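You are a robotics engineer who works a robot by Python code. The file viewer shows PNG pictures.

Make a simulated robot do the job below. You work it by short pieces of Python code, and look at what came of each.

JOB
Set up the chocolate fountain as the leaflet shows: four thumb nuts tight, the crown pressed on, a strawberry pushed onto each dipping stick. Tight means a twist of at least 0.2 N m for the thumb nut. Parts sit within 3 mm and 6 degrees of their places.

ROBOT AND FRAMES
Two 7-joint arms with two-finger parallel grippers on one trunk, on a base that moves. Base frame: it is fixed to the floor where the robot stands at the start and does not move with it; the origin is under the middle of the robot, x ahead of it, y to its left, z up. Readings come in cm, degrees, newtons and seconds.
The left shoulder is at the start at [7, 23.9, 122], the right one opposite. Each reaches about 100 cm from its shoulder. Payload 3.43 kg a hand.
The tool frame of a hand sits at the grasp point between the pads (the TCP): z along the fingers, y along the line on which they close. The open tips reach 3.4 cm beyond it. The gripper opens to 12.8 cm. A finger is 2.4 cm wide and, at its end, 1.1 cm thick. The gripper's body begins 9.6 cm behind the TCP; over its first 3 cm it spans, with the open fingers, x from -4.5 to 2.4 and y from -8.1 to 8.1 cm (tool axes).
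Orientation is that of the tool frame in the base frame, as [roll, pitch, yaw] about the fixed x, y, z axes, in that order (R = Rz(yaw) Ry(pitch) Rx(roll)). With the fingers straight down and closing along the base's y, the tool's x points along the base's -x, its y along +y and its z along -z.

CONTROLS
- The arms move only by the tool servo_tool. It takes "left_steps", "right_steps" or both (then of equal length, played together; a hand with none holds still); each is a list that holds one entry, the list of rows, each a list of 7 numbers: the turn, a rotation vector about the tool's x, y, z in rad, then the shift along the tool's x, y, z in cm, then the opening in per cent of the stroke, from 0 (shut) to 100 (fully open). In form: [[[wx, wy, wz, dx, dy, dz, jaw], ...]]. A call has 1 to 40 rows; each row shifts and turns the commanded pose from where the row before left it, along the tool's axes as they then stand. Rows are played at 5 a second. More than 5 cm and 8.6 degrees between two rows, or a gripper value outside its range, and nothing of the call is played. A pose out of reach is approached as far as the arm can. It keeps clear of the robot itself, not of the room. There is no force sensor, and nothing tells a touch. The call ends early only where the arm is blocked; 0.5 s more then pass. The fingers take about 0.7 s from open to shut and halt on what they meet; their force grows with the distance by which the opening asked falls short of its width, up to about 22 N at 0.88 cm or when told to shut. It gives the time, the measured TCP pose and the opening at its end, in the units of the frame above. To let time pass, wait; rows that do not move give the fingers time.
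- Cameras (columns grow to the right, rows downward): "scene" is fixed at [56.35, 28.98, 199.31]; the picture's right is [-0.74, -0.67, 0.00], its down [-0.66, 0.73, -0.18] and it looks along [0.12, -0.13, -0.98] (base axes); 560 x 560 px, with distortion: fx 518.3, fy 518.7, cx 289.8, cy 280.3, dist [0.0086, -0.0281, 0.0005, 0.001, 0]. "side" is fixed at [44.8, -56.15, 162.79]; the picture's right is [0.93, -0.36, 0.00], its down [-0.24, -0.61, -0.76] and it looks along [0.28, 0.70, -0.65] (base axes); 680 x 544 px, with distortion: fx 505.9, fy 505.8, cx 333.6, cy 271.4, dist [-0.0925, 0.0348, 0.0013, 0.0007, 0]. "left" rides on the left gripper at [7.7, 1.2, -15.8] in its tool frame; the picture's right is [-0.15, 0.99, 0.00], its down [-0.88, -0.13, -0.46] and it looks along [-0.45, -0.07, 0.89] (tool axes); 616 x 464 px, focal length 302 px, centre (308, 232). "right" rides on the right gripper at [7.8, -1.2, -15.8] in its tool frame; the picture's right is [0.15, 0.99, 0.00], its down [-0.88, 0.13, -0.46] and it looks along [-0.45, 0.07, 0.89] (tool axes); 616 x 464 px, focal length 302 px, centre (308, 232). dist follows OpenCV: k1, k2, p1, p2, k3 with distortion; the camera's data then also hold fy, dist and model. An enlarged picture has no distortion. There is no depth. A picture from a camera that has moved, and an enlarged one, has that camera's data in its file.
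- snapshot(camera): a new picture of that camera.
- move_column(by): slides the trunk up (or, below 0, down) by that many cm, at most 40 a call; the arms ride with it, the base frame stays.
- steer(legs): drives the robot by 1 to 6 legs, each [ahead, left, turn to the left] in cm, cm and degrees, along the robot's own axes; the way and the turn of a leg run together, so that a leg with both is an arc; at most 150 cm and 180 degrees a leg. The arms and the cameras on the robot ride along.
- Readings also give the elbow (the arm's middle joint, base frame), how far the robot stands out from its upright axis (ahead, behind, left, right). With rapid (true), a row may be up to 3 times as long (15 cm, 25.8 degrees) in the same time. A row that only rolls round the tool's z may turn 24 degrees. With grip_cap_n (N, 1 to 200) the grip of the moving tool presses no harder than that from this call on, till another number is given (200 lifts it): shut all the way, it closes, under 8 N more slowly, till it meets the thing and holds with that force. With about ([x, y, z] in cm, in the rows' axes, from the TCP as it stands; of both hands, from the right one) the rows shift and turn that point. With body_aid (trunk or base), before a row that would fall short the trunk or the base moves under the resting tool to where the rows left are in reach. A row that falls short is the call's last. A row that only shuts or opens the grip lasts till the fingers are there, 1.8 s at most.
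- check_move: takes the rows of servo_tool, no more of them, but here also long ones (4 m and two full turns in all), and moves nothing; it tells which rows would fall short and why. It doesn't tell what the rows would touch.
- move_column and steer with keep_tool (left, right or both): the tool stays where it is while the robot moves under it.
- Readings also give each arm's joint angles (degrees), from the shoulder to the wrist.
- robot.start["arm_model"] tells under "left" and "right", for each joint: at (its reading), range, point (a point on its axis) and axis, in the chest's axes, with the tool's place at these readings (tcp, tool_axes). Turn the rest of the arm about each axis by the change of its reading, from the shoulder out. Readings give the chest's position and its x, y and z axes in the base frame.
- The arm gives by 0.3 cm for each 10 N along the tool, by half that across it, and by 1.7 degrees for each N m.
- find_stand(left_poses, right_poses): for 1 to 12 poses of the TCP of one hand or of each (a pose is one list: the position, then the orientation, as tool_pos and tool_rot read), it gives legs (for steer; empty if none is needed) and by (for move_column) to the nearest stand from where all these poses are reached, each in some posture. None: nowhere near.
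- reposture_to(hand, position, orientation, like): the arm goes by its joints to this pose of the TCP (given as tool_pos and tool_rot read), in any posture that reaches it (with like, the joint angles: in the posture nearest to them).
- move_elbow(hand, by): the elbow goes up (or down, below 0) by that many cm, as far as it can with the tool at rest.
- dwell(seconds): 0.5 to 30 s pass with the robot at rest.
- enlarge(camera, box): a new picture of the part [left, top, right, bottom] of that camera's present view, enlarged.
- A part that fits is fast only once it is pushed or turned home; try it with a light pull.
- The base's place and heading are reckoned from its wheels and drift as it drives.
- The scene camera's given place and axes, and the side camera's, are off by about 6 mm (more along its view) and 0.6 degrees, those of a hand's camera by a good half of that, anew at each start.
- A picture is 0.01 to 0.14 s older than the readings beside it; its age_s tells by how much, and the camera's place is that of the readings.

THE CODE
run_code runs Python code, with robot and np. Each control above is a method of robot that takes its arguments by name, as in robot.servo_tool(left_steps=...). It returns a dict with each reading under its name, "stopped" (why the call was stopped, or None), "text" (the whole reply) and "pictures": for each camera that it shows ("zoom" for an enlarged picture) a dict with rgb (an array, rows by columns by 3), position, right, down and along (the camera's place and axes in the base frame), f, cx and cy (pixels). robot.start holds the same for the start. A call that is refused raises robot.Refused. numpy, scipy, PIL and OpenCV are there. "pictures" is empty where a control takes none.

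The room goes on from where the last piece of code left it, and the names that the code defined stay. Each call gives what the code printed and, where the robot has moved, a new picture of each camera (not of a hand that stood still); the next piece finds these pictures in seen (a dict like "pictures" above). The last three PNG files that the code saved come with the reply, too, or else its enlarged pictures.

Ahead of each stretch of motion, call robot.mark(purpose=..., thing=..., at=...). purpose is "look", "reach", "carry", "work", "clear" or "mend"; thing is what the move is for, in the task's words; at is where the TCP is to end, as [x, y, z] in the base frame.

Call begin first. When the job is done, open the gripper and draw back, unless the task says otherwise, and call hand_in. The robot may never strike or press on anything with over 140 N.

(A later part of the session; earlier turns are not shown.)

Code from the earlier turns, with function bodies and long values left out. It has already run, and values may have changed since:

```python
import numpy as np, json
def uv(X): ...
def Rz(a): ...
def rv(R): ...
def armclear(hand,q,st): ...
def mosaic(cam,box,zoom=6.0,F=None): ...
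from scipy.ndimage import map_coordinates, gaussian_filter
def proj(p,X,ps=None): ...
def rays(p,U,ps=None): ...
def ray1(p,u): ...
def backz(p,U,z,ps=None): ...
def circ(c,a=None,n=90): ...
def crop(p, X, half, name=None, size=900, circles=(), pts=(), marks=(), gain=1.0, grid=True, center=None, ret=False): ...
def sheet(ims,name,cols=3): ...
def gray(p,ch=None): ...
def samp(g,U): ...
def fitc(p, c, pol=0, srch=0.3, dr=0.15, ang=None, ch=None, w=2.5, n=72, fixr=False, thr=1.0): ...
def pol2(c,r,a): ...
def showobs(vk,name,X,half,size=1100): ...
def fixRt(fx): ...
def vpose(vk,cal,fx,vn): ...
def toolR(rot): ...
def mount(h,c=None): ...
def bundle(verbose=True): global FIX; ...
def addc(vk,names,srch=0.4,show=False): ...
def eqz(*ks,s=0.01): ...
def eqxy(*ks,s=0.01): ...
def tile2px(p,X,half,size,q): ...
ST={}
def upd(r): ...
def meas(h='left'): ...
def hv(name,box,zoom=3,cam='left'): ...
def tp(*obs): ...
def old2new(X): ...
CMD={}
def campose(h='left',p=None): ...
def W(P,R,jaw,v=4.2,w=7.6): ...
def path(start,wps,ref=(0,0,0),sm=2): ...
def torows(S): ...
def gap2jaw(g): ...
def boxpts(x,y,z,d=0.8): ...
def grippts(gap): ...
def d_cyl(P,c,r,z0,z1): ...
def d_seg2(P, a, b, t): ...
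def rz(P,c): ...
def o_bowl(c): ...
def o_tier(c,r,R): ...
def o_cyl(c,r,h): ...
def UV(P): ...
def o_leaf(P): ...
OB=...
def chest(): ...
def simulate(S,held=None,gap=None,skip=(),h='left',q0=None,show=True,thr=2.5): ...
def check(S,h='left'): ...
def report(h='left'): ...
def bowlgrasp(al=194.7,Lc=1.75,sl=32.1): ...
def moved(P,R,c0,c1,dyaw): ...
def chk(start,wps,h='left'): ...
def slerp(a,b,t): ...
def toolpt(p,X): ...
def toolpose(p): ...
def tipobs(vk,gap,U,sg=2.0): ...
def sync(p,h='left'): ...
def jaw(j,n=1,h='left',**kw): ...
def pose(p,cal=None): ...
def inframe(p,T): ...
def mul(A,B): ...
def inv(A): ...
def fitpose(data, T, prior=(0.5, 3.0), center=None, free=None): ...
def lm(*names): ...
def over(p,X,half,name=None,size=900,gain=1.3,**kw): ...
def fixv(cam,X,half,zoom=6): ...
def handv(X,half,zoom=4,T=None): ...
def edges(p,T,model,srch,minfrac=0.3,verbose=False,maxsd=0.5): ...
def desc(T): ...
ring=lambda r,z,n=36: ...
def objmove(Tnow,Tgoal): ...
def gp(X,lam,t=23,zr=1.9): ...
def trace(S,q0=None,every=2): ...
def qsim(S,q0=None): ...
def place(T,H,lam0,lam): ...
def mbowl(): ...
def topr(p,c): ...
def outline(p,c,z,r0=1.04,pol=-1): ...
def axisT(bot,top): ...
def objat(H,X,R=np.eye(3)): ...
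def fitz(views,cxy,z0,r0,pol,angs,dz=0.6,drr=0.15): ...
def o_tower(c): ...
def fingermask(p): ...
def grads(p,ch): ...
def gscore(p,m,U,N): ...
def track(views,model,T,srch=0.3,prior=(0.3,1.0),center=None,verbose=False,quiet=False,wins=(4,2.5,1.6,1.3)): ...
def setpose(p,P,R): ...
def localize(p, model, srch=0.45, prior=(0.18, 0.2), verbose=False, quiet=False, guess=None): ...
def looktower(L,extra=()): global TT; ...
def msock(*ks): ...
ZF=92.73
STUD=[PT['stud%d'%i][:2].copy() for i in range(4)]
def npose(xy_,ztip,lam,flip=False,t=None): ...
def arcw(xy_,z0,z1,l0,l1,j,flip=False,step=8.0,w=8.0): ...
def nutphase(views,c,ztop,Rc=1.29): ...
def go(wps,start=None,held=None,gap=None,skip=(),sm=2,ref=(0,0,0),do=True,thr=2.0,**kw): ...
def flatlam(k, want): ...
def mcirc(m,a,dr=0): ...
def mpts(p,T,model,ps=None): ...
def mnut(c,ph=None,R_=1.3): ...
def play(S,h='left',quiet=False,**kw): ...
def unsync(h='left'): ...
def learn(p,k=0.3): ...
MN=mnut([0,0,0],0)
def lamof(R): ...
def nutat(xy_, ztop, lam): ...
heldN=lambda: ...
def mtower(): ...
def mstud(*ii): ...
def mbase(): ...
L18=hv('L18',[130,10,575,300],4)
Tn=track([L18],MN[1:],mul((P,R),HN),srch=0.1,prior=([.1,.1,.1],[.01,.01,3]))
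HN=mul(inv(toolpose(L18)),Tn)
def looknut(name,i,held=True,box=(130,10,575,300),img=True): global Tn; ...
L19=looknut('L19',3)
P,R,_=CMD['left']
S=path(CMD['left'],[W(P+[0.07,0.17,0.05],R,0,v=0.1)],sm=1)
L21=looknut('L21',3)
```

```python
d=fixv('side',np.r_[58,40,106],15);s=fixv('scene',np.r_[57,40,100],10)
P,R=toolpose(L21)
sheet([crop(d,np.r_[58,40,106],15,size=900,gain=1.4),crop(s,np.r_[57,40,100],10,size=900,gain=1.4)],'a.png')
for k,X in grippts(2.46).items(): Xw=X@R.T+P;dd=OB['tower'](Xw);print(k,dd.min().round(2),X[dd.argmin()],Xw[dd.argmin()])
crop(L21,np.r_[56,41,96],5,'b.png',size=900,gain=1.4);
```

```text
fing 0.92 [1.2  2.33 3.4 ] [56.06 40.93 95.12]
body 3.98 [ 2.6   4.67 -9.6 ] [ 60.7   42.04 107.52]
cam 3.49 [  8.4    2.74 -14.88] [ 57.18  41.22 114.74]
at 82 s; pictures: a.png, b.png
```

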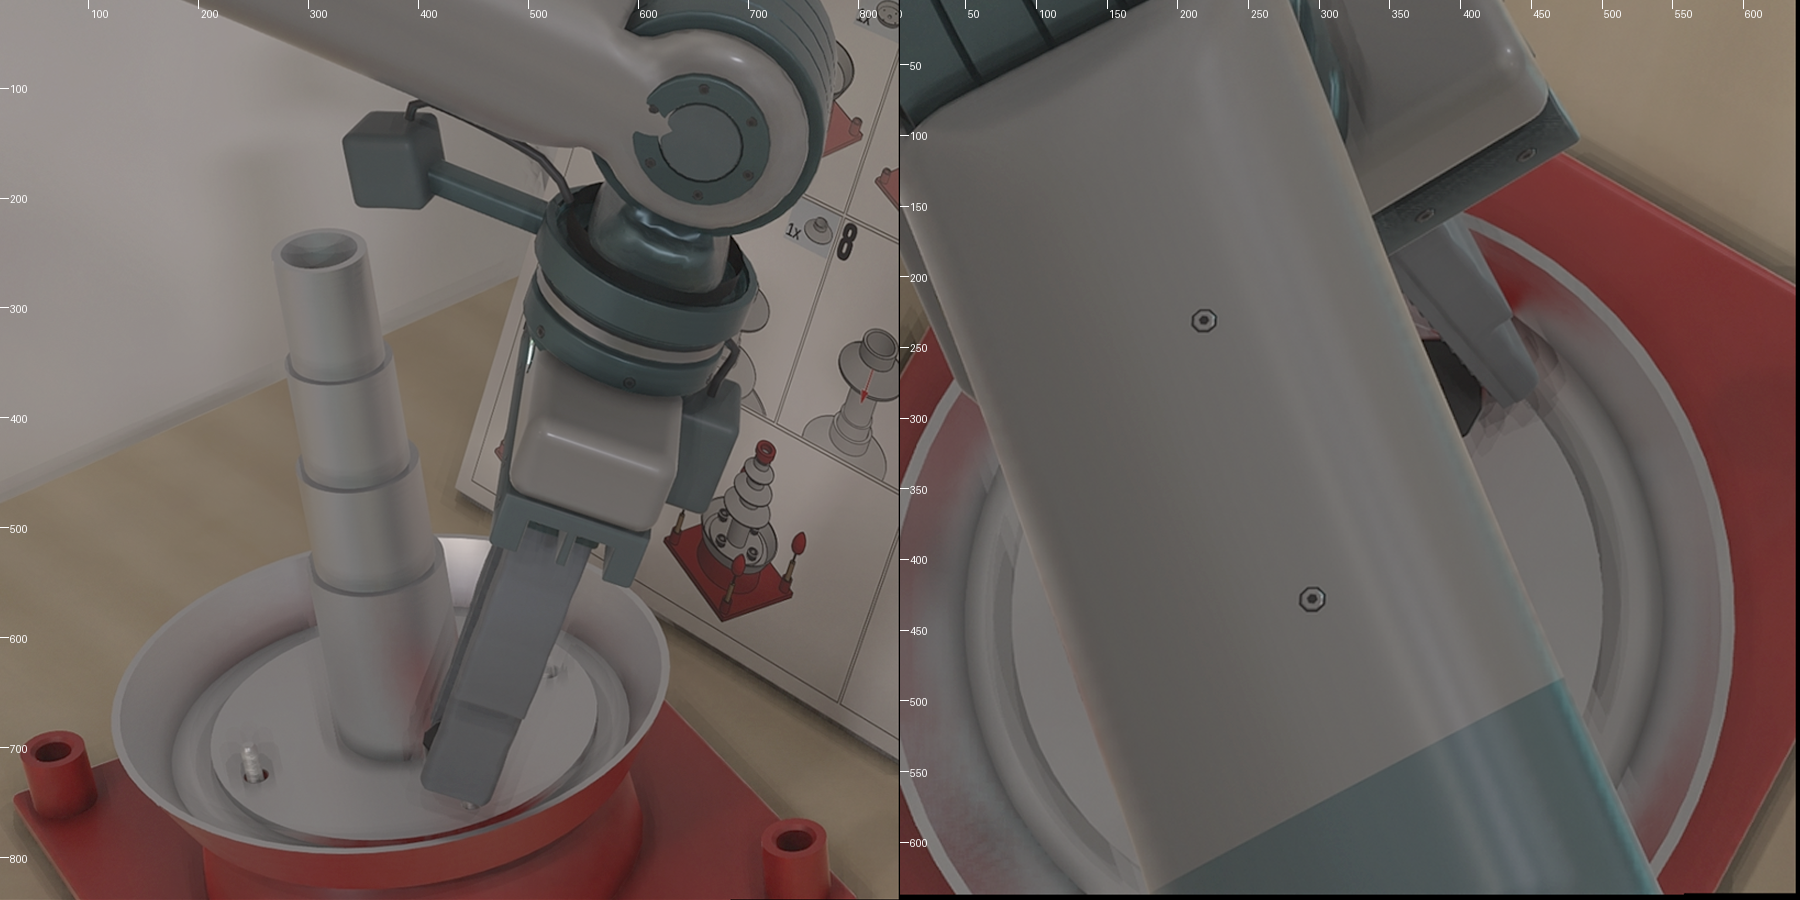

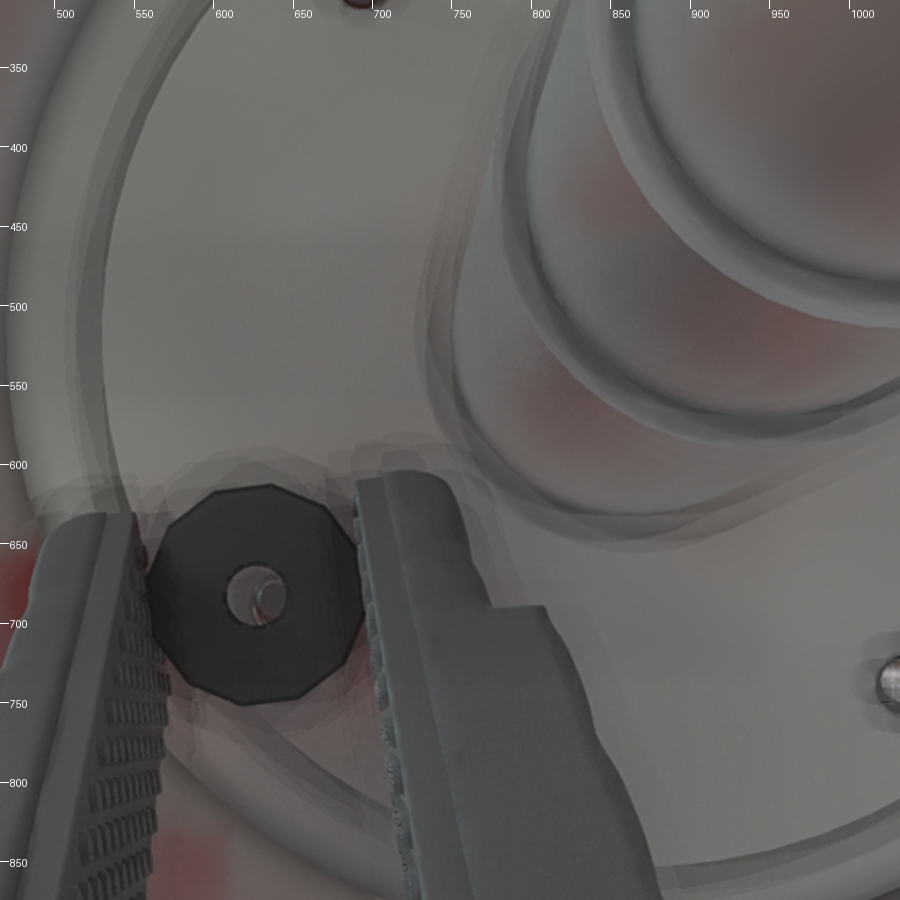

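```python
def nutcmd():
    P,R,_=CMD['left'];return P+R@HN[0],lamof(R)
def turn(i,dl,dz=0.0,j=0,c=None,w=7.0,sm=1,quiet=False,z=None,**kw):
    # turn the hand about the vertical through the stud; the nut point blends to c over the first rows
    P,R,_=CMD['left'];X=P+R@HN[0];n=int(np.ceil(abs(dl)/w));c=STUD[i] if c is None else c;z1=X[2]+dz if z is None else z
    ws=[]
    for k in range(1,n+1):
        Rk=Rz(dl*k/n)@R;f=min(1,k/3);Xk=np.r_[X[:2]*(1-f)+np.array(c)*f,X[2]+(z1-X[2])*k/n];ws.append(dict(W(Xk-Rk@HN[0],Rk,j,w=20),n=1))
    S=path((P,R,j),ws,ref=HN[0],sm=sm);return S
print(nutcmd())
robot.mark(purpose='work',thing='thumb nut',at=np.r_[STUD[3],96.5].round(1).tolist())
S=turn(3,-60,0,c=STUD[3]+[0.0,0.03]);simulate(S,gap=2.5,skip=['stud3','nut4'],thr=1);play(S)
L22=looknut('L22',3,box=(60,5,575,300))
```

```text
(array([56.67, 38.65, 95.24]), np.float64(343.11019145745564))
rows 10 ikerr 0.02 margins [109  53  68  16  82  27 138] qend [ 43  94 -79 128  55 -80 -34] elbow [ 35.  44. 137.] 
  near: [('fing', 'tower', 0.66, 0), ('fing', 'bowl', 0.92, 0)]
t 84.4 cmd [56.86 37.29 97.53] read-cmd [ 0.1   0.19 -0.05] [ 0.01 -0.37 -0.3 ] cam-cmd [0.15 0.18 0.04] [ 0.12 -0.49 -0.17] gap 2.46 
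  q [42.7, 95.2, -77.9, 128.9, 54.4, -80.2, -33.3] elbow [34.61, 44.06, 136.86] chest [28.07, -22.75, 135.76]
tool-cmd [-0.03 -0.03  0.02] [-0.02 -0.27  0.03] lam 282.6
track d [-0.   -0.    0.06] [-0.    0.    0.04] sd [0.   0.   0.03 0.01 0.01 0.58] le:poly 43/0.09
nut [56.56 38.48 95.32] tilt [-0.13  0.11] yaw 117.11 off [-0.02 -0.  ]
in tool [0.25 0.01 2.54] [0.23 0.01 2.6 ]
at 84 s; pictures: scene, left, side, a.png
```

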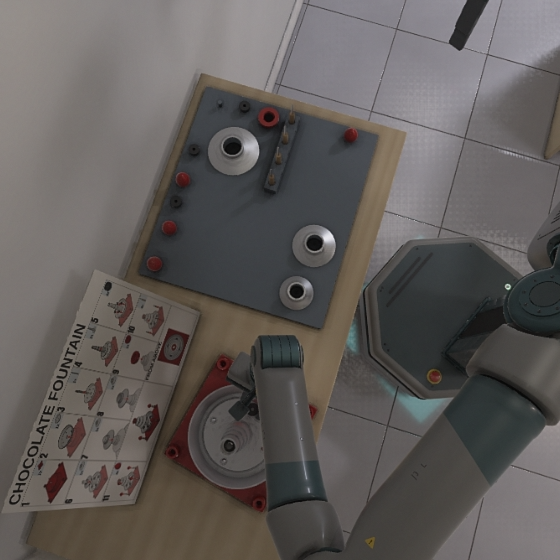

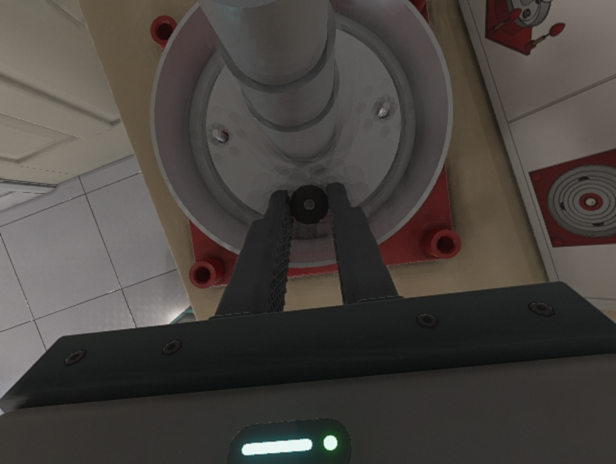

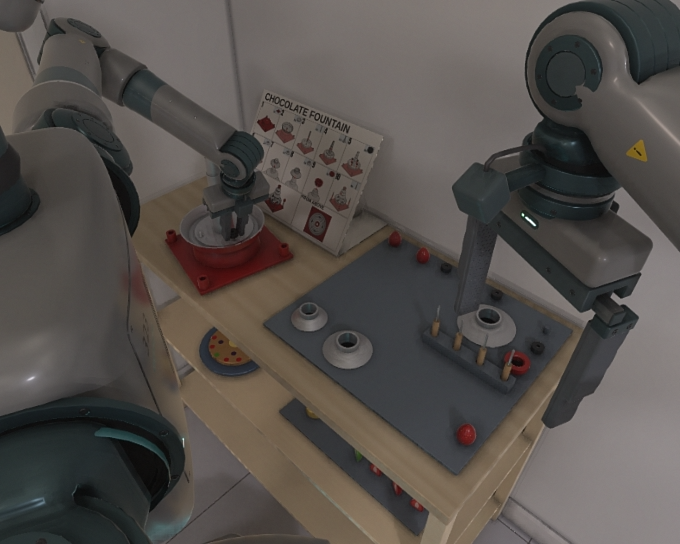

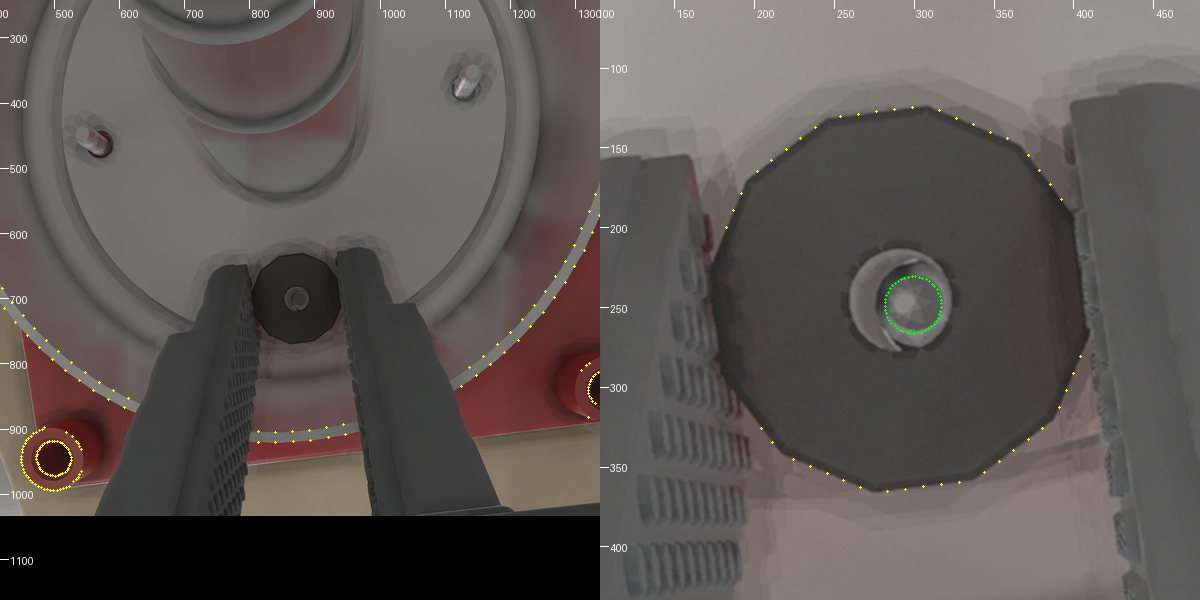

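```python
HN=mul(inv(toolpose(L22)),Tn)
S=turn(3,-60,-0.4,c=STUD[3]+[0.02,0.03]);simulate(S,gap=2.5,skip=['stud3','nut4'],thr=1);play(S)
L23=looknut('L23',3,box=(40,5,575,300));print(nutcmd())
```

```text
rows 10 ikerr 0.02 margins [100  40  61  10 109  34  97] qend [ 34 107 -86 133  28 -46 -75] elbow [ 29.  43. 144.] 
  near: [('fing', 'bowl', 0.61, 10), ('fing', 'tower', 0.75, 10)]
t 86.8 cmd [55.68 37.67 97.13] read-cmd [ 0.14  0.19 -0.04] [ 0.16 -0.44  0.08] cam-cmd [0.21 0.25 0.25] [ 0.07 -0.48  0.13] gap 2.43 
  q [36.9, 107.1, -88.3, 133.1, 27.3, -46.3, -75.4] elbow [28.81, 42.64, 144.08] chest [27.96, -22.77, 136.16]
tool-cmd [-0.09 -0.08  0.05] [ 0.16 -0.43  0.35] lam 223.1
track d [-0.   -0.    0.01] [ 0.  0. -0.] sd [0.   0.   0.03 0.01 0.01 0.59] le:poly 43/0.09
nut [56.53 38.45 94.98] tilt [-0.29 -0.24] yaw 57.43 off [-0.06 -0.04]
in tool [0.26 0.01 2.53] [0.25 0.01 2.54]
(array([56.6 , 38.52, 94.9 ]), np.float64(223.11019145745567))
at 87 s; pictures: scene, left, side, a.png
```

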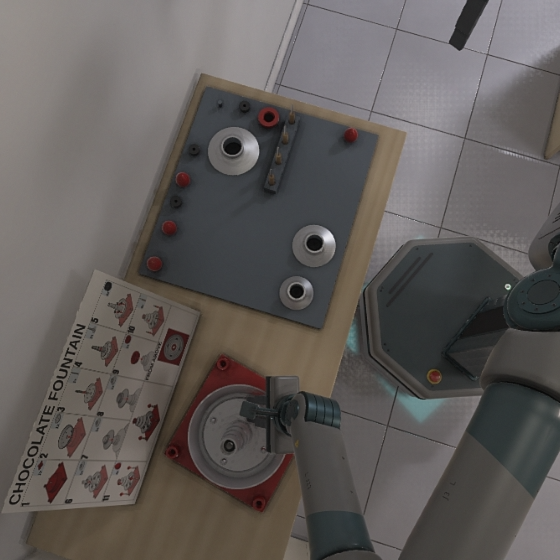

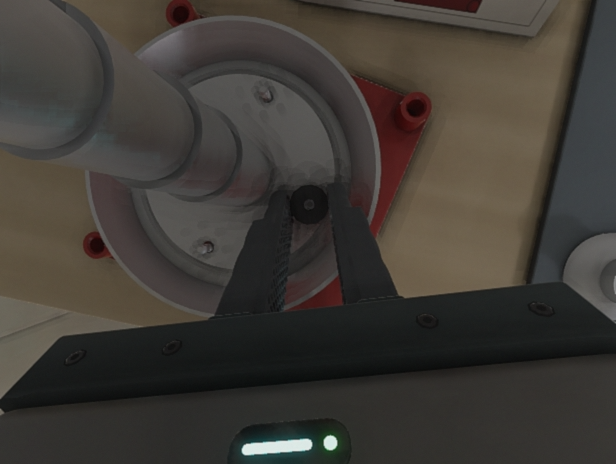

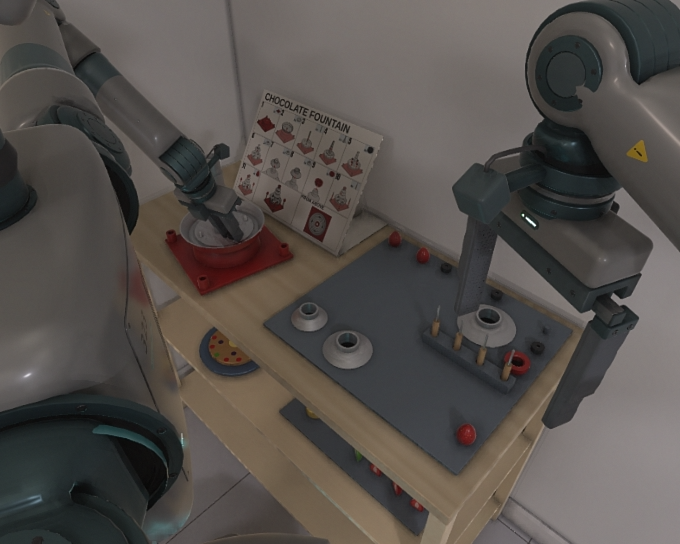

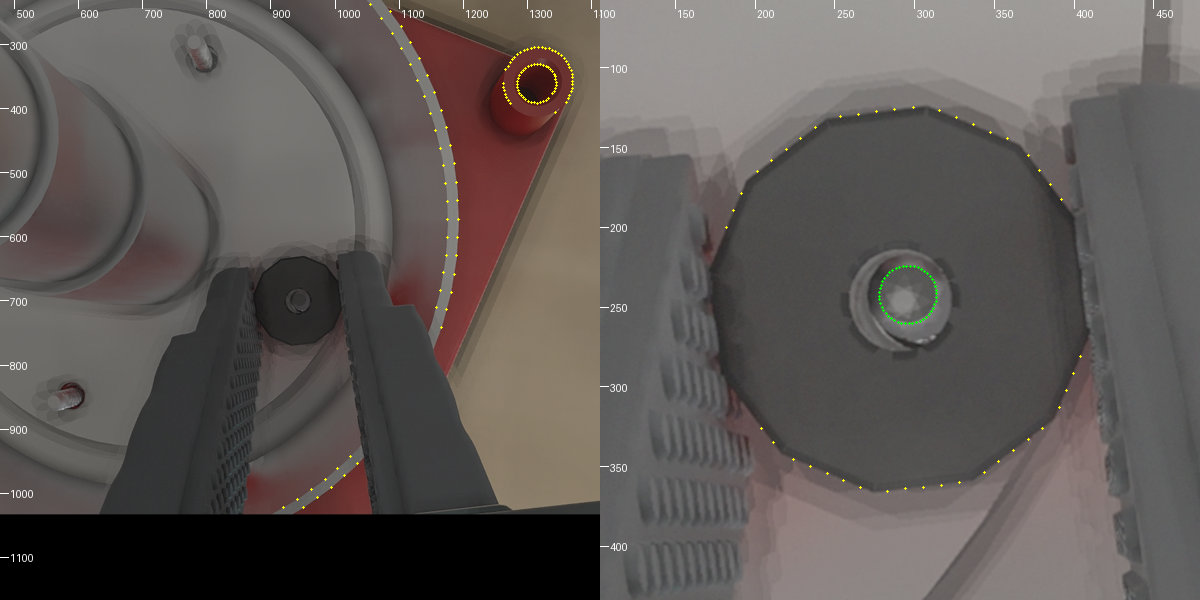

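```python
P,R,_=CMD['left']
S=path(CMD['left'],[W(P+[0.03,0.02,-0.4],R,0,v=0.2)],sm=1);play(S)
L24=looknut('L24',3,box=(40,5,575,300));print(nutcmd())
d=fixv('side',np.r_[STUD[3],94],3)
sheet([crop(d,np.r_[STUD[3],94],3,size=600,gain=1.4)],'b.png')
```

```text
t 88.0 cmd [55.71 37.69 96.73] read-cmd [0.01 0.13 0.21] [-0.11 -0.55 -0.24] cam-cmd [0.26 0.21 0.33] [ 0.01 -0.64 -0.15] gap 2.43 
  q [36.7, 106.9, -88.6, 132.6, 26.9, -45.7, -75.3] elbow [28.83, 42.82, 143.58] chest [27.82, -22.9, 136.16]
tool-cmd [-0.07 -0.07  0.2 ] [ 0.06 -0.52  0.06] lam 222.5
track d [ 0.    0.02 -0.01] [ 0.    0.   -0.13] sd [0.   0.   0.03 0.01 0.01 0.6 ] le:poly 41/0.11
nut [56.59 38.49 94.7 ] tilt [-0.38 -0.14] yaw 57.01 off [0. 0.]
in tool [ 0.26 -0.01  2.56] [0.25 0.01 2.54]
(array([56.63, 38.54, 94.5 ]), np.float64(223.11019145745567))
at 88 s; pictures: scene, side, a.png, b.png
```

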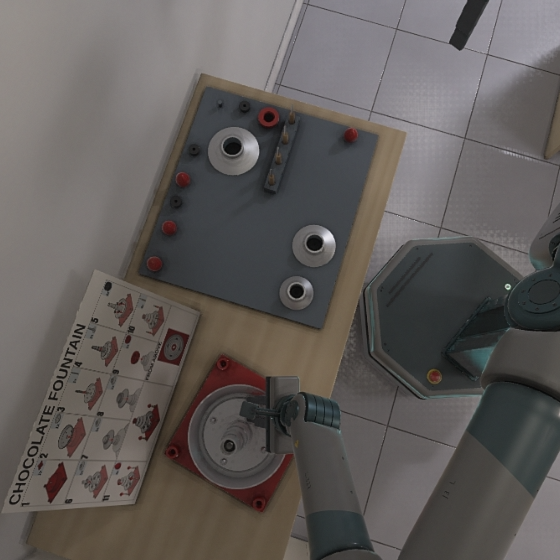

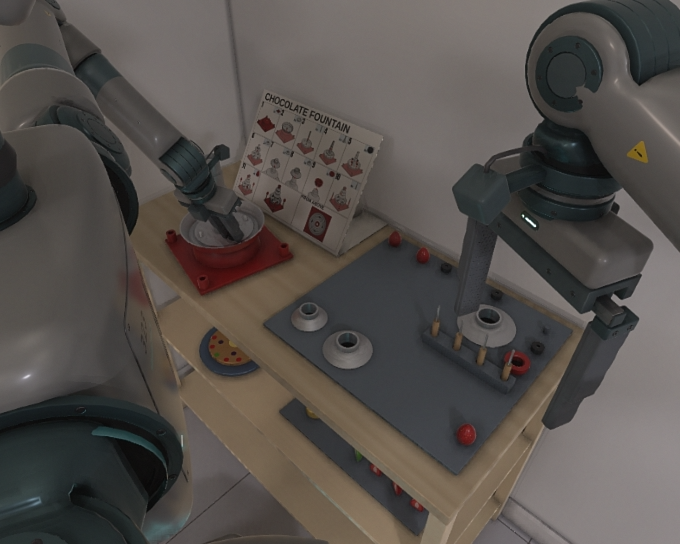

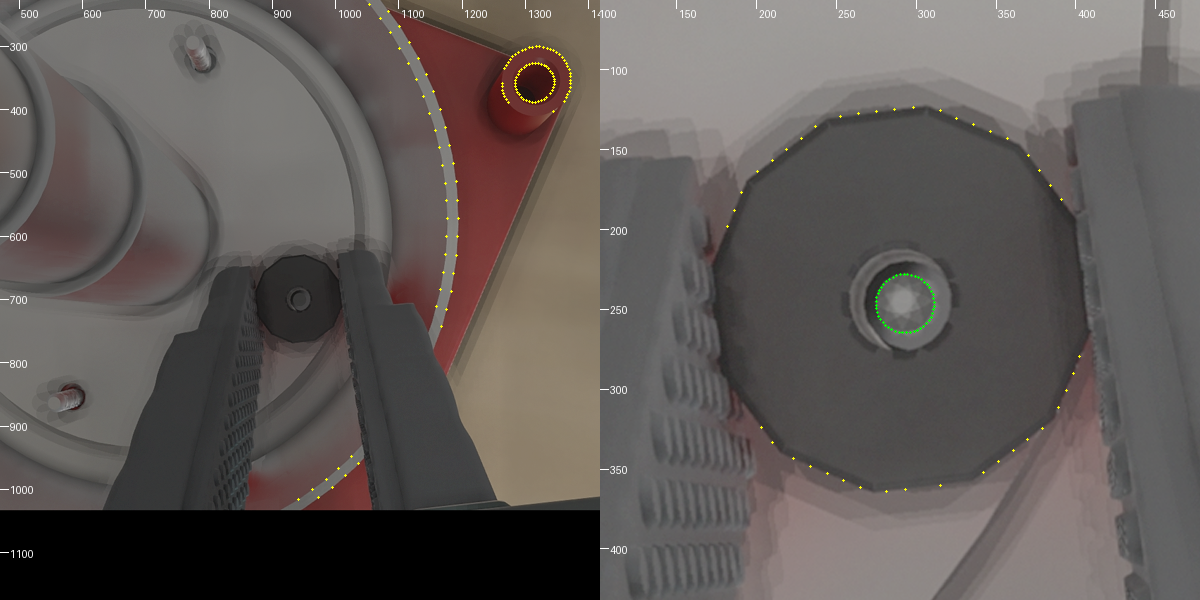

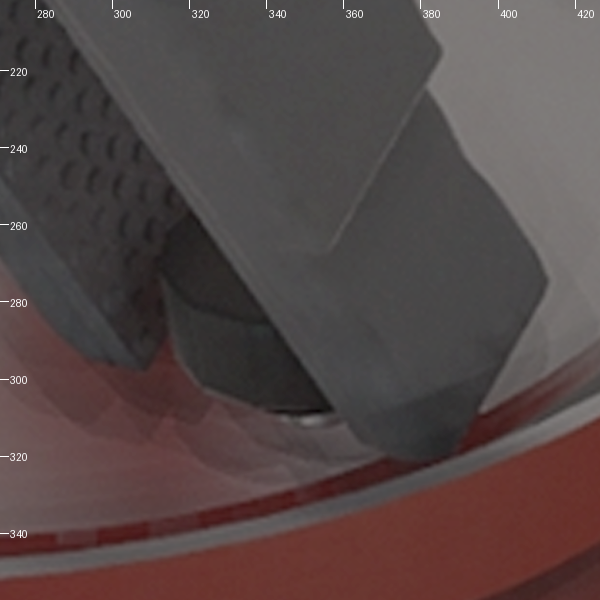

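```python
OPEN=gap2jaw(3.1)
def stroke(i,ang,z0,z1,c=None,back=True,w=7.5,chk=True):
    c=STUD[i]+[0.03,0.03] if c is None else c
    if back:
        jaw(OPEN)
        S=turn(i,ang,j=OPEN,c=c,z=z0,w=8.2)
        if chk: simulate(S,skip=['stud%d'%i],thr=1)
        play(S,quiet=True);jaw(0)
    S=turn(i,-ang,c=c,z=z1,w=w)
    if chk: simulate(S,gap=2.5,skip=['stud%d'%i],thr=1)
    play(S)
OB.pop('nut4')
stroke(3,120,94.62,94.5)
L25=looknut('L25',3,box=(40,5,575,300));print(nutcmd())
```

```text
gap 3.15 None
rows 16 ikerr 0.01 margins [103  41  59  11  83  27  96] qend [ 49  89 -77 109  81 -88   4] elbow [ 38.  44. 134.] 
  near: [('fing', 'bowl', 0.18, 0), ('fing', 'tower', 0.42, 0)]
gap 2.43 None
rows 17 ikerr 0.01 margins [100  41  61  10  82  27  97] qend [ 34 106 -86 133  27 -46 -75] elbow [ 29.  43. 143.] 
  near: [('fing', 'bowl', 0.39, 17), ('fing', 'tower', 0.42, 17)]
t 96.8 cmd [55.69 37.67 96.72] read-cmd [ 0.12  0.2  -0.  ] [ 0.09 -0.5   0.04] cam-cmd [0.15 0.38 0.12] [ 0.07 -0.52  0.09] gap 2.43 
  q [36.7, 107.2, -88.3, 133.0, 27.0, -46.1, -75.2] elbow [28.47, 42.51, 143.16] chest [27.96, -22.85, 135.72]
tool-cmd [0.03 0.04 0.06] [ 0.09 -0.61  0.24] lam 222.6
track d [-0.09 -0.07  0.11] [ 0.    0.   -0.02] sd [0.   0.   0.03 0.01 0.01 0.59] le:poly 41/0.09
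nut [56.58 38.5  94.68] tilt [-0.47 -0.17] yaw 57.30 off [-0.01  0.01]
in tool [ 0.2  -0.01  2.4 ] [0.25 0.01 2.54]
(array([56.61, 38.52, 94.5 ]), np.float64(223.11019145745567))
at 97 s; pictures: scene, side, a.png
```

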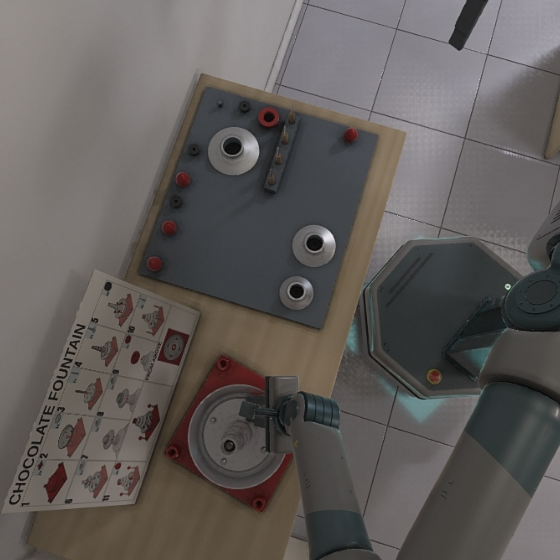

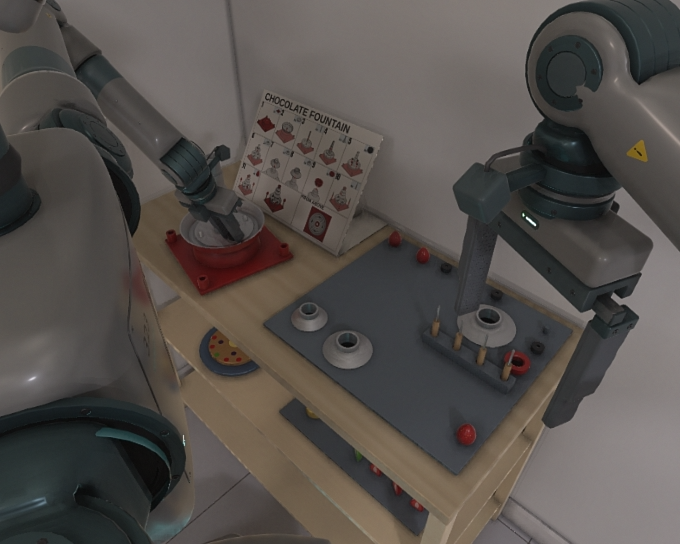

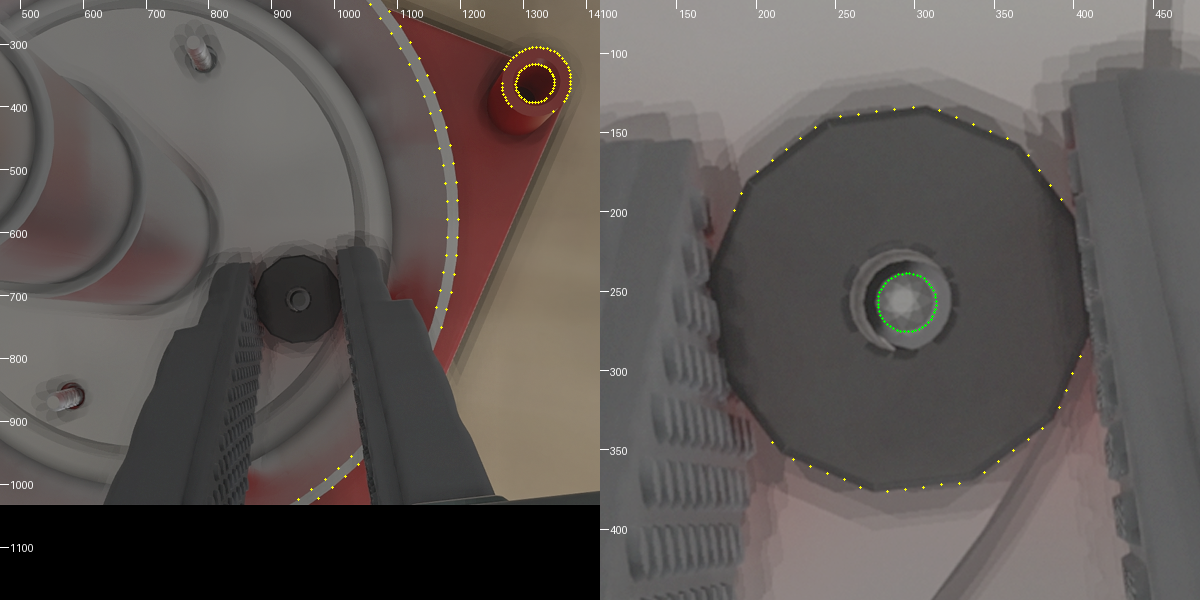

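```python
d_prev=d;d=fixv('side',np.r_[STUD[3],94],3)
def nutz(views,i,yaw,z0):
    M=[dict(n='top',c=np.array([0,0,0,1.27]),poly=0,pol=0,thr=0.25),dict(n='bot',c=np.array([0,0,-1.1,1.28]),poly=0,pol=1,thr=1)]
    return M
sheet([crop(p,np.r_[STUD[3],94]+[-0.4,0,0],1.5,size=700,gain=2.2,marks=[[*pol2(STUD[3],1.3,57.2+30*k),z] for k in range(3,8) for z in(94.7,93.6)]) for p in(d_prev,d)],'a.png')
def profile(p,i,ang,zs):
    X=np.array([[*pol2(STUD[i],1.256/np.cos(np.radians(da)),ang+da),z] for z in zs for da in np.linspace(-12,12,9)])
    return samp(gray(p),proj(p,X)).reshape(len(zs),-1).mean(1)
zs=np.arange(93.2,95.1,0.01)
for ang in (222.2,252.2):
  for p in (d_prev,d):
    pr=profile(p,3,ang,zs);g=np.gradient(pr);lo=zs<94;hi=(zs>94.4)
    w=np.clip(-g[lo],0,None)**3;w2=np.clip(-g[hi],0,None)**3
    print(ang,'lower edge %.3f'%((zs[lo]*w).sum()/w.sum()),'top edge %.3f'%((zs[hi]*w2).sum()/w2.sum()))
```

```text
222.2 lower edge 93.632 top edge 94.636
222.2 lower edge 93.597 top edge 94.605
252.2 lower edge 93.501 top edge 94.640
252.2 lower edge 93.475 top edge 94.591
at 97 s; pictures: a.png
```

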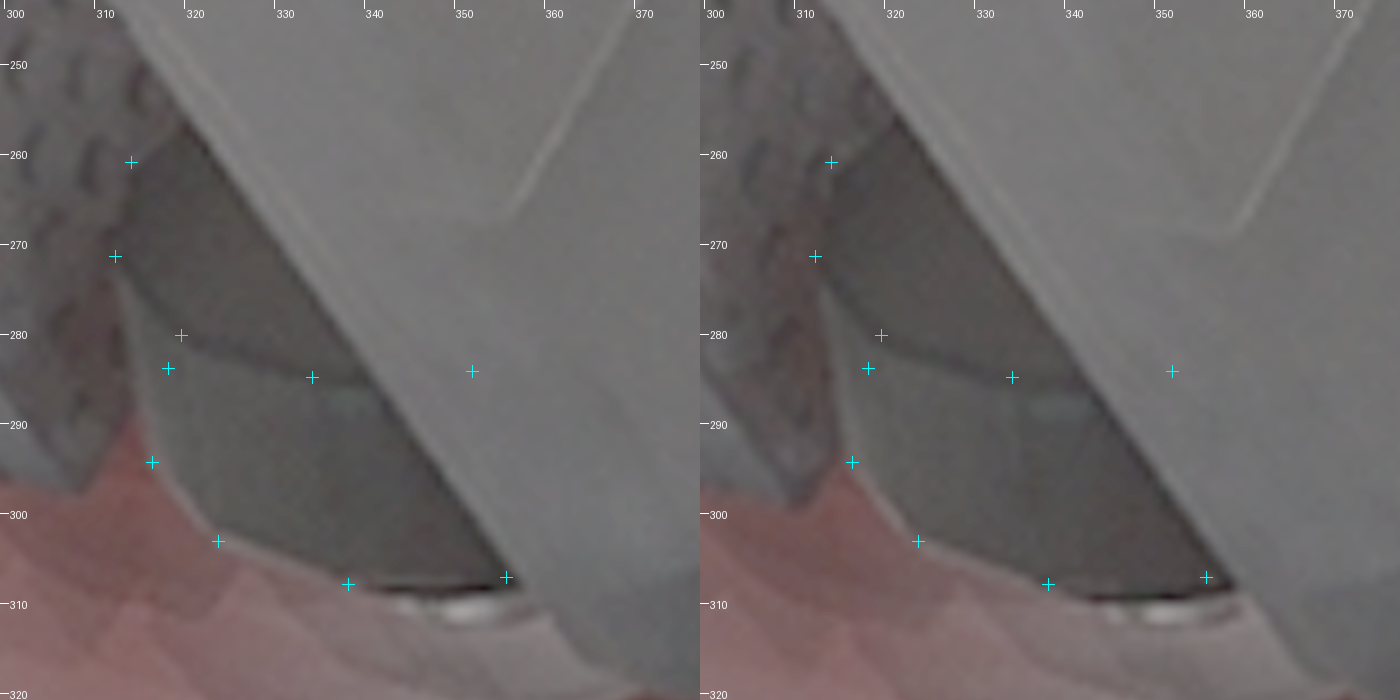

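```python
def cyc(i,ang,z0,z1,c=None,fwd=None,w=7.5,quiet=True):
    # one call: open, swing back, shut, turn clockwise
    c=STUD[i]+[0.02,0.02] if c is None else c;keep=CMD['left'];P,R,_=keep
    S=[(P,R,0.),(P,R,OPEN)]
    S+=turn(i,ang,j=OPEN,c=c,z=z0,w=8.2)[1:];P,R,_=S[-1];S+=[(P,R,OPEN),(P,R,0.)]
    CMD['left']=S[-1];S+=turn(i,-(fwd or ang),c=c,z=z1,w=w)[1:];CMD['left']=keep
    assert len(S)<=41
    return play(S,quiet=quiet)
z=94.60
for k in range(5):
    r=cyc(3,120,z,z-0.07);z-=0.033;print(ST['time'],ST['left_finger_gap'],ST['left_joint angles'],ST['left_tool_rot'])
L26=looknut('L26',3,box=(40,5,575,300));print(nutcmd())
def sidez(i=3):
    global d
    d=fixv('side',np.r_[STUD[i],94],3);zs=np.arange(92.8,95.1,0.01)
    pr=profile(d,i,222.2,zs);g=np.gradient(pr);lo=(zs<93.9)&(zs>93.1);w=np.clip(-g[lo],0,None)**3
    print('lower edge %.3f'%((zs[lo]*w).sum()/w.sum()))
sidez()
crop(d,np.r_[STUD[3],93.6],2,'b.png',size=700,gain=2);
```

```text
105.1 2.43 [37.4, 107.1, -88.7, 132.7, 27.3, -46.0, -75.9] [-179.8, -24.3, 42.1]
113.5 2.43 [37.9, 107.2, -89.5, 132.7, 26.6, -45.4, -75.6] [179.7, -24.4, 42.0]
121.8 2.47 [39.4, 106.6, -90.9, 132.6, 26.5, -46.5, -75.4] [179.9, -24.5, 42.3]
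130.1 2.47 [38.6, 106.9, -90.2, 132.8, 26.3, -46.2, -75.5] [-179.9, -24.7, 41.9]
138.7 2.51 [39.5, 106.8, -90.8, 132.8, 26.6, -46.5, -75.9] [-179.8, -24.5, 42.0]
tool-cmd [0.08 0.14 0.22] [ 0.24 -0.84 -0.01] lam 222.2
track d [-0.16 -0.13 -0.13] [ 0.03  0.01 -2.27] sd [0.   0.   0.03 0.01 0.01 0.61] le:poly 15/0.14
nut [56.56 38.53 94.5 ] tilt [-0.7  -0.32] yaw 54.80 off [-0.03  0.05]
in tool [ 0.02 -0.01  2.58] [0.25 0.01 2.54]
(array([56.6 , 38.51, 94.4 ]), np.float64(223.1101914574556))
lower edge 93.433
at 139 s; pictures: scene, side, a.png, b.png
```

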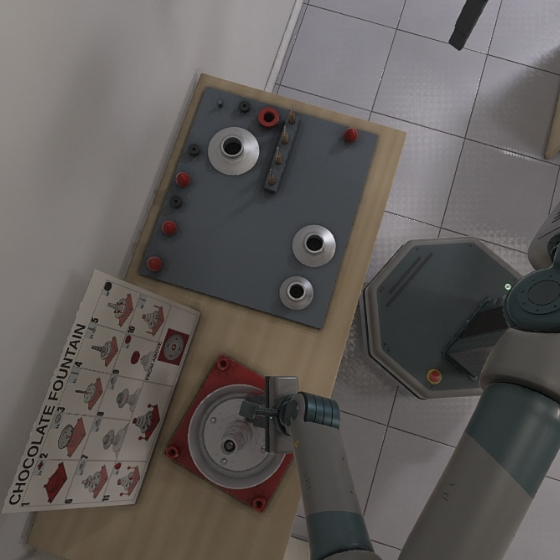

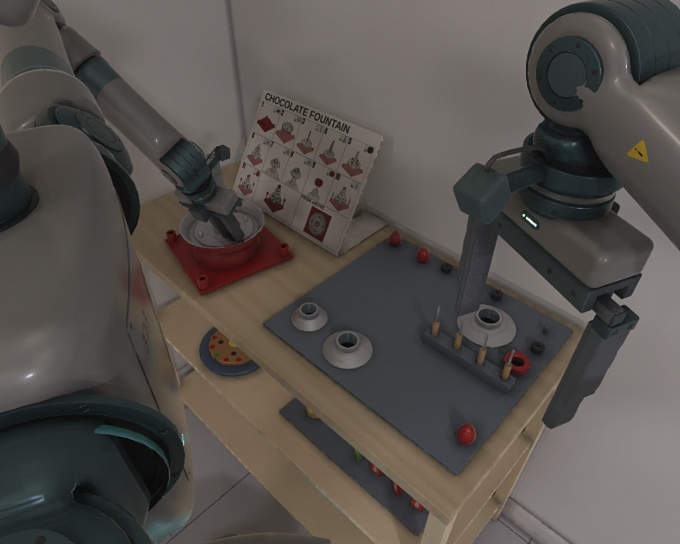

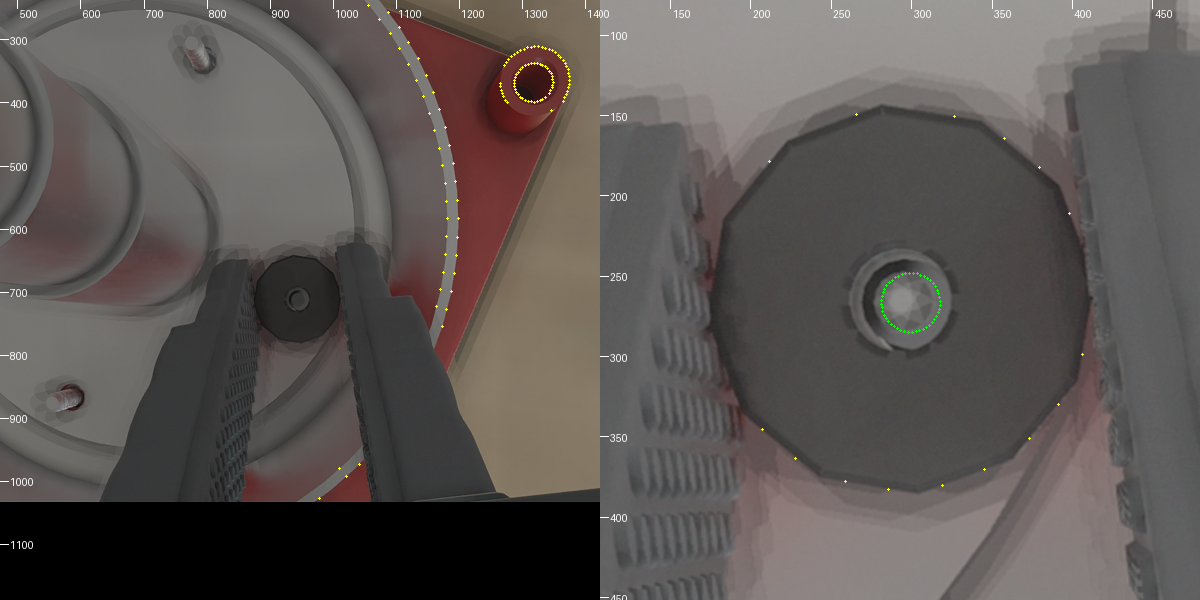

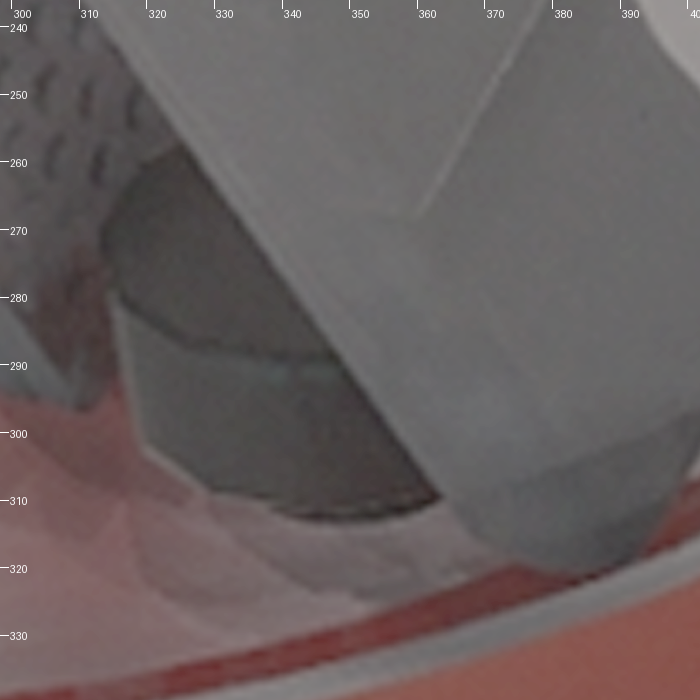

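```python
def phase(Z,c,z):
    best=[]
    for ph in np.arange(0,30,1.0):
        m=dict(c=np.r_[c[:2],z,1.3],poly=ph);a=np.arange(0,360,2.)
        U=proj(Z,mcirc(m,a));hh,ww=Z['rgb'].shape[:2];ok=~fingermask(Z)[np.clip(U[:,1].astype(int),0,hh-1),np.clip(U[:,0].astype(int),0,ww-1)]
        if ph==0:
            rs_=np.linspace(1.1,1.45,71);X=np.array([[*pol2(c,r,t),z] for t in a for r in rs_]);pr=samp(gray(Z),proj(Z,X)).reshape(len(a),-1)
            rr=rs_[gaussian_filter(np.gradient(pr,axis=1),(0,1.5)).argmax(1)];ok0=ok
        mod=1.3*np.cos(np.radians(15))/np.cos(np.radians((a-ph)%30-15));A=np.c_[np.ones(len(a)),np.cos(np.radians(a)),np.sin(np.radians(a))][ok0];e=(rr-mod)[ok0]
        w=np.ones(len(e))
        for _ in range(5): x=np.linalg.lstsq(A*w[:,None],e*w,rcond=None)[0];r=e-A@x;w=1/np.sqrt(1+(r/0.015)**2)
        best.append((np.minimum(np.abs(r),0.04).mean(),ph,x))
    _,ph,x=min(best,key=lambda t:t[0]);return ph,x
def looknut(name,i,box=(40,5,575,300),img=True,c0=None):
    global Tn
    L=hv(name,box,3)
    P,R=localize(L,mbase(),guess=CMD['left'][0],quiet=True);print('tool-cmd',P-CMD['left'][0],np.degrees(rv(R@CMD['left'][1].T)),'lam %.1f'%lamof(R),'gap',ST['left_finger_gap'])
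    Z=hv(name+'z',[262,165,362,240],6);Z['_ps']=L['_ps']
    X=P+R@HN[0] if c0 is None else np.array(c0);ph,x=phase(Z,X,X[2]);X=X+np.r_[x[1:],0]
    Tn=track([Z],MN[1:],(X,Rz(ph)),srch=0.05,prior=([.2,.2,.3],[.01,.01,8]),quiet=True)
    yaw=np.degrees(np.arctan2(Tn[1][1,0],Tn[1][0,0]));print('nut',Tn[0],'off',Tn[0][:2]-STUD[i],'phase %.1f'%(yaw%30),'flat vs pads %.1f'%((yaw+15-lamof(R)+15)%30-15),'in tool',R.T@(Tn[0]-P))
    if img: sheet([over(L,np.r_[STUD[i],94],9,size=600),over(Z,Tn[0],2,size=600,gain=1.8,circles=[np.r_[STUD[i],94.1,.2]])],'a.png')
    return L
L26=looknut('L26',3,c0=np.r_[STUD[3],94.48])
P,R=toolpose(L26);Xw=grippts(2.5)['fing']@R.T+P
for k in('tower','bowl'): dd=OB[k](Xw);print(k,dd.min().round(2),Xw[dd.argmin()])
print('lowest',Xw[:,2].min()-ZF)
for r0 in(0.8,0.9,1.0): print(r0,fitz([d],STUD[3],92.9,r0,1,[(225,290)],dz=0.4,drr=0.0))
```

```text
tool-cmd [0.08 0.14 0.22] [ 0.25 -0.84 -0.02] lam 222.2 gap 2.51
nut [56.56 38.53 94.54] off [-0.02  0.04] phase 10.2 flat vs pads 13.0 in tool [ 0.03 -0.01  2.55]
tower 0.53 [54.42 39.75 93.25]
bowl 0.55 [57.58 36.27 93.25]
lowest 0.5179078254075904
0.8 [10.72 92.95  0.8 ]
0.9 [10.22 93.04  0.9 ]
1.0 [ 8.95 93.13  1.  ]
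at 139 s; pictures: a.png
```

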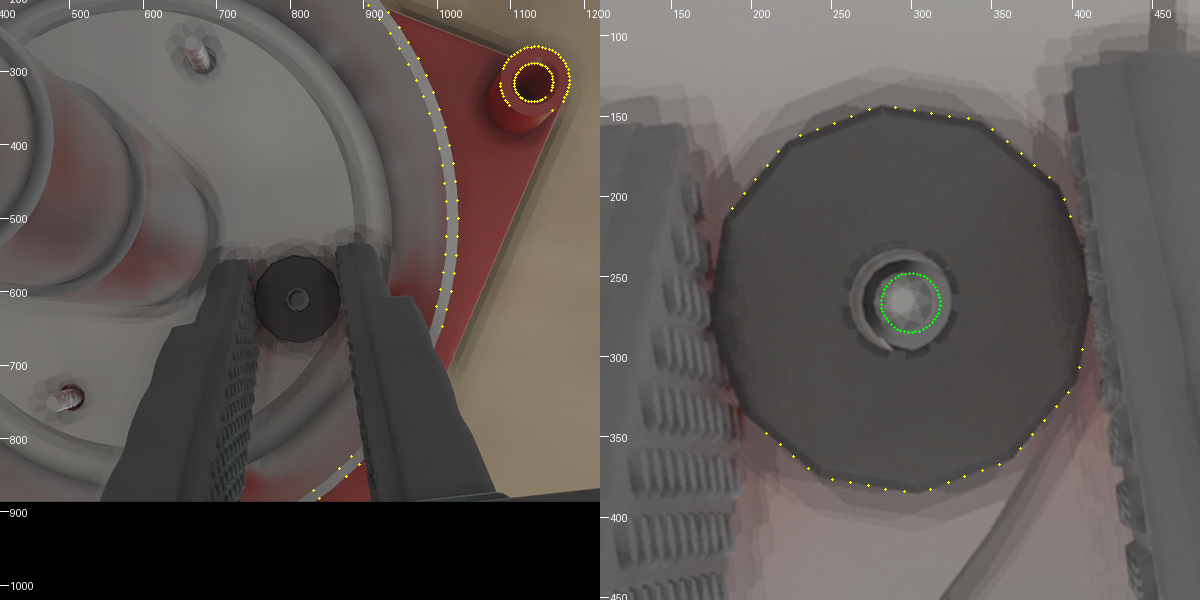

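```python
def cyc(i,ang,z0,z1,c=None,fwd=None,w=7.8,quiet=True,**kw):
    c=STUD[i]+[0.0,0.0] if c is None else c;keep=CMD['left'];P,R,_=keep
    S=[(P,R,0.),(P,R,OPEN)]
    S+=turn(i,ang,j=OPEN,c=c,z=z0,w=8.3)[1:];P,R,_=S[-1];S+=[(P,R,OPEN),(P,R,OPEN),(P,R,0.)]
    CMD['left']=S[-1];S+=turn(i,-(fwd or ang),c=c,z=z1,w=w)[1:];CMD['left']=keep
    assert len(S)<=41
    return play(S,quiet=quiet,**kw)
z=94.36
for a in (103,120,120):
    r=cyc(3,a,z,z-0.04);z-=0.033;print(ST['time'],ST['left_finger_gap'],ST['left_joint angles'],ST['left_tool_rot'])
L27=looknut('L27',3,c0=np.r_[STUD[3],94.42]);print(nutcmd())
sidez()
for r0 in(0.8,): print(r0,fitz([d],STUD[3],92.9,r0,1,[(225,290)],dz=0.4,drr=0.0))
crop(d,np.r_[STUD[3],93.6],2,'b.png',size=700,gain=2,circles=[np.r_[STUD[3],ZF,0.8]]);
```

```text
146.6 2.46 [39.9, 106.7, -91.3, 132.8, 25.9, -46.6, -75.3] [-180.0, -24.9, 42.1]
155.0 2.45 [39.3, 106.9, -91.1, 132.7, 25.5, -45.9, -75.2] [179.8, -24.8, 41.9]
163.0 2.49 [41.1, 106.4, -92.6, 132.5, 25.8, -46.8, -75.3] [-180.0, -24.7, 42.6]
tool-cmd [0.05 0.21 0.26] [ 0.03 -1.24  0.22] lam 221.5 gap 2.49
nut [56.52 38.57 94.5 ] off [-0.07  0.09] phase 18.1 flat vs pads -8.4 in tool [ 0.05 -0.    2.49]
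(array([56.58, 38.49, 94.25]), np.float64(223.1101914574556))
lower edge 93.363
0.8 [ 9.06 92.89  0.8 ]
at 163 s; pictures: scene, side, a.png, b.png
```

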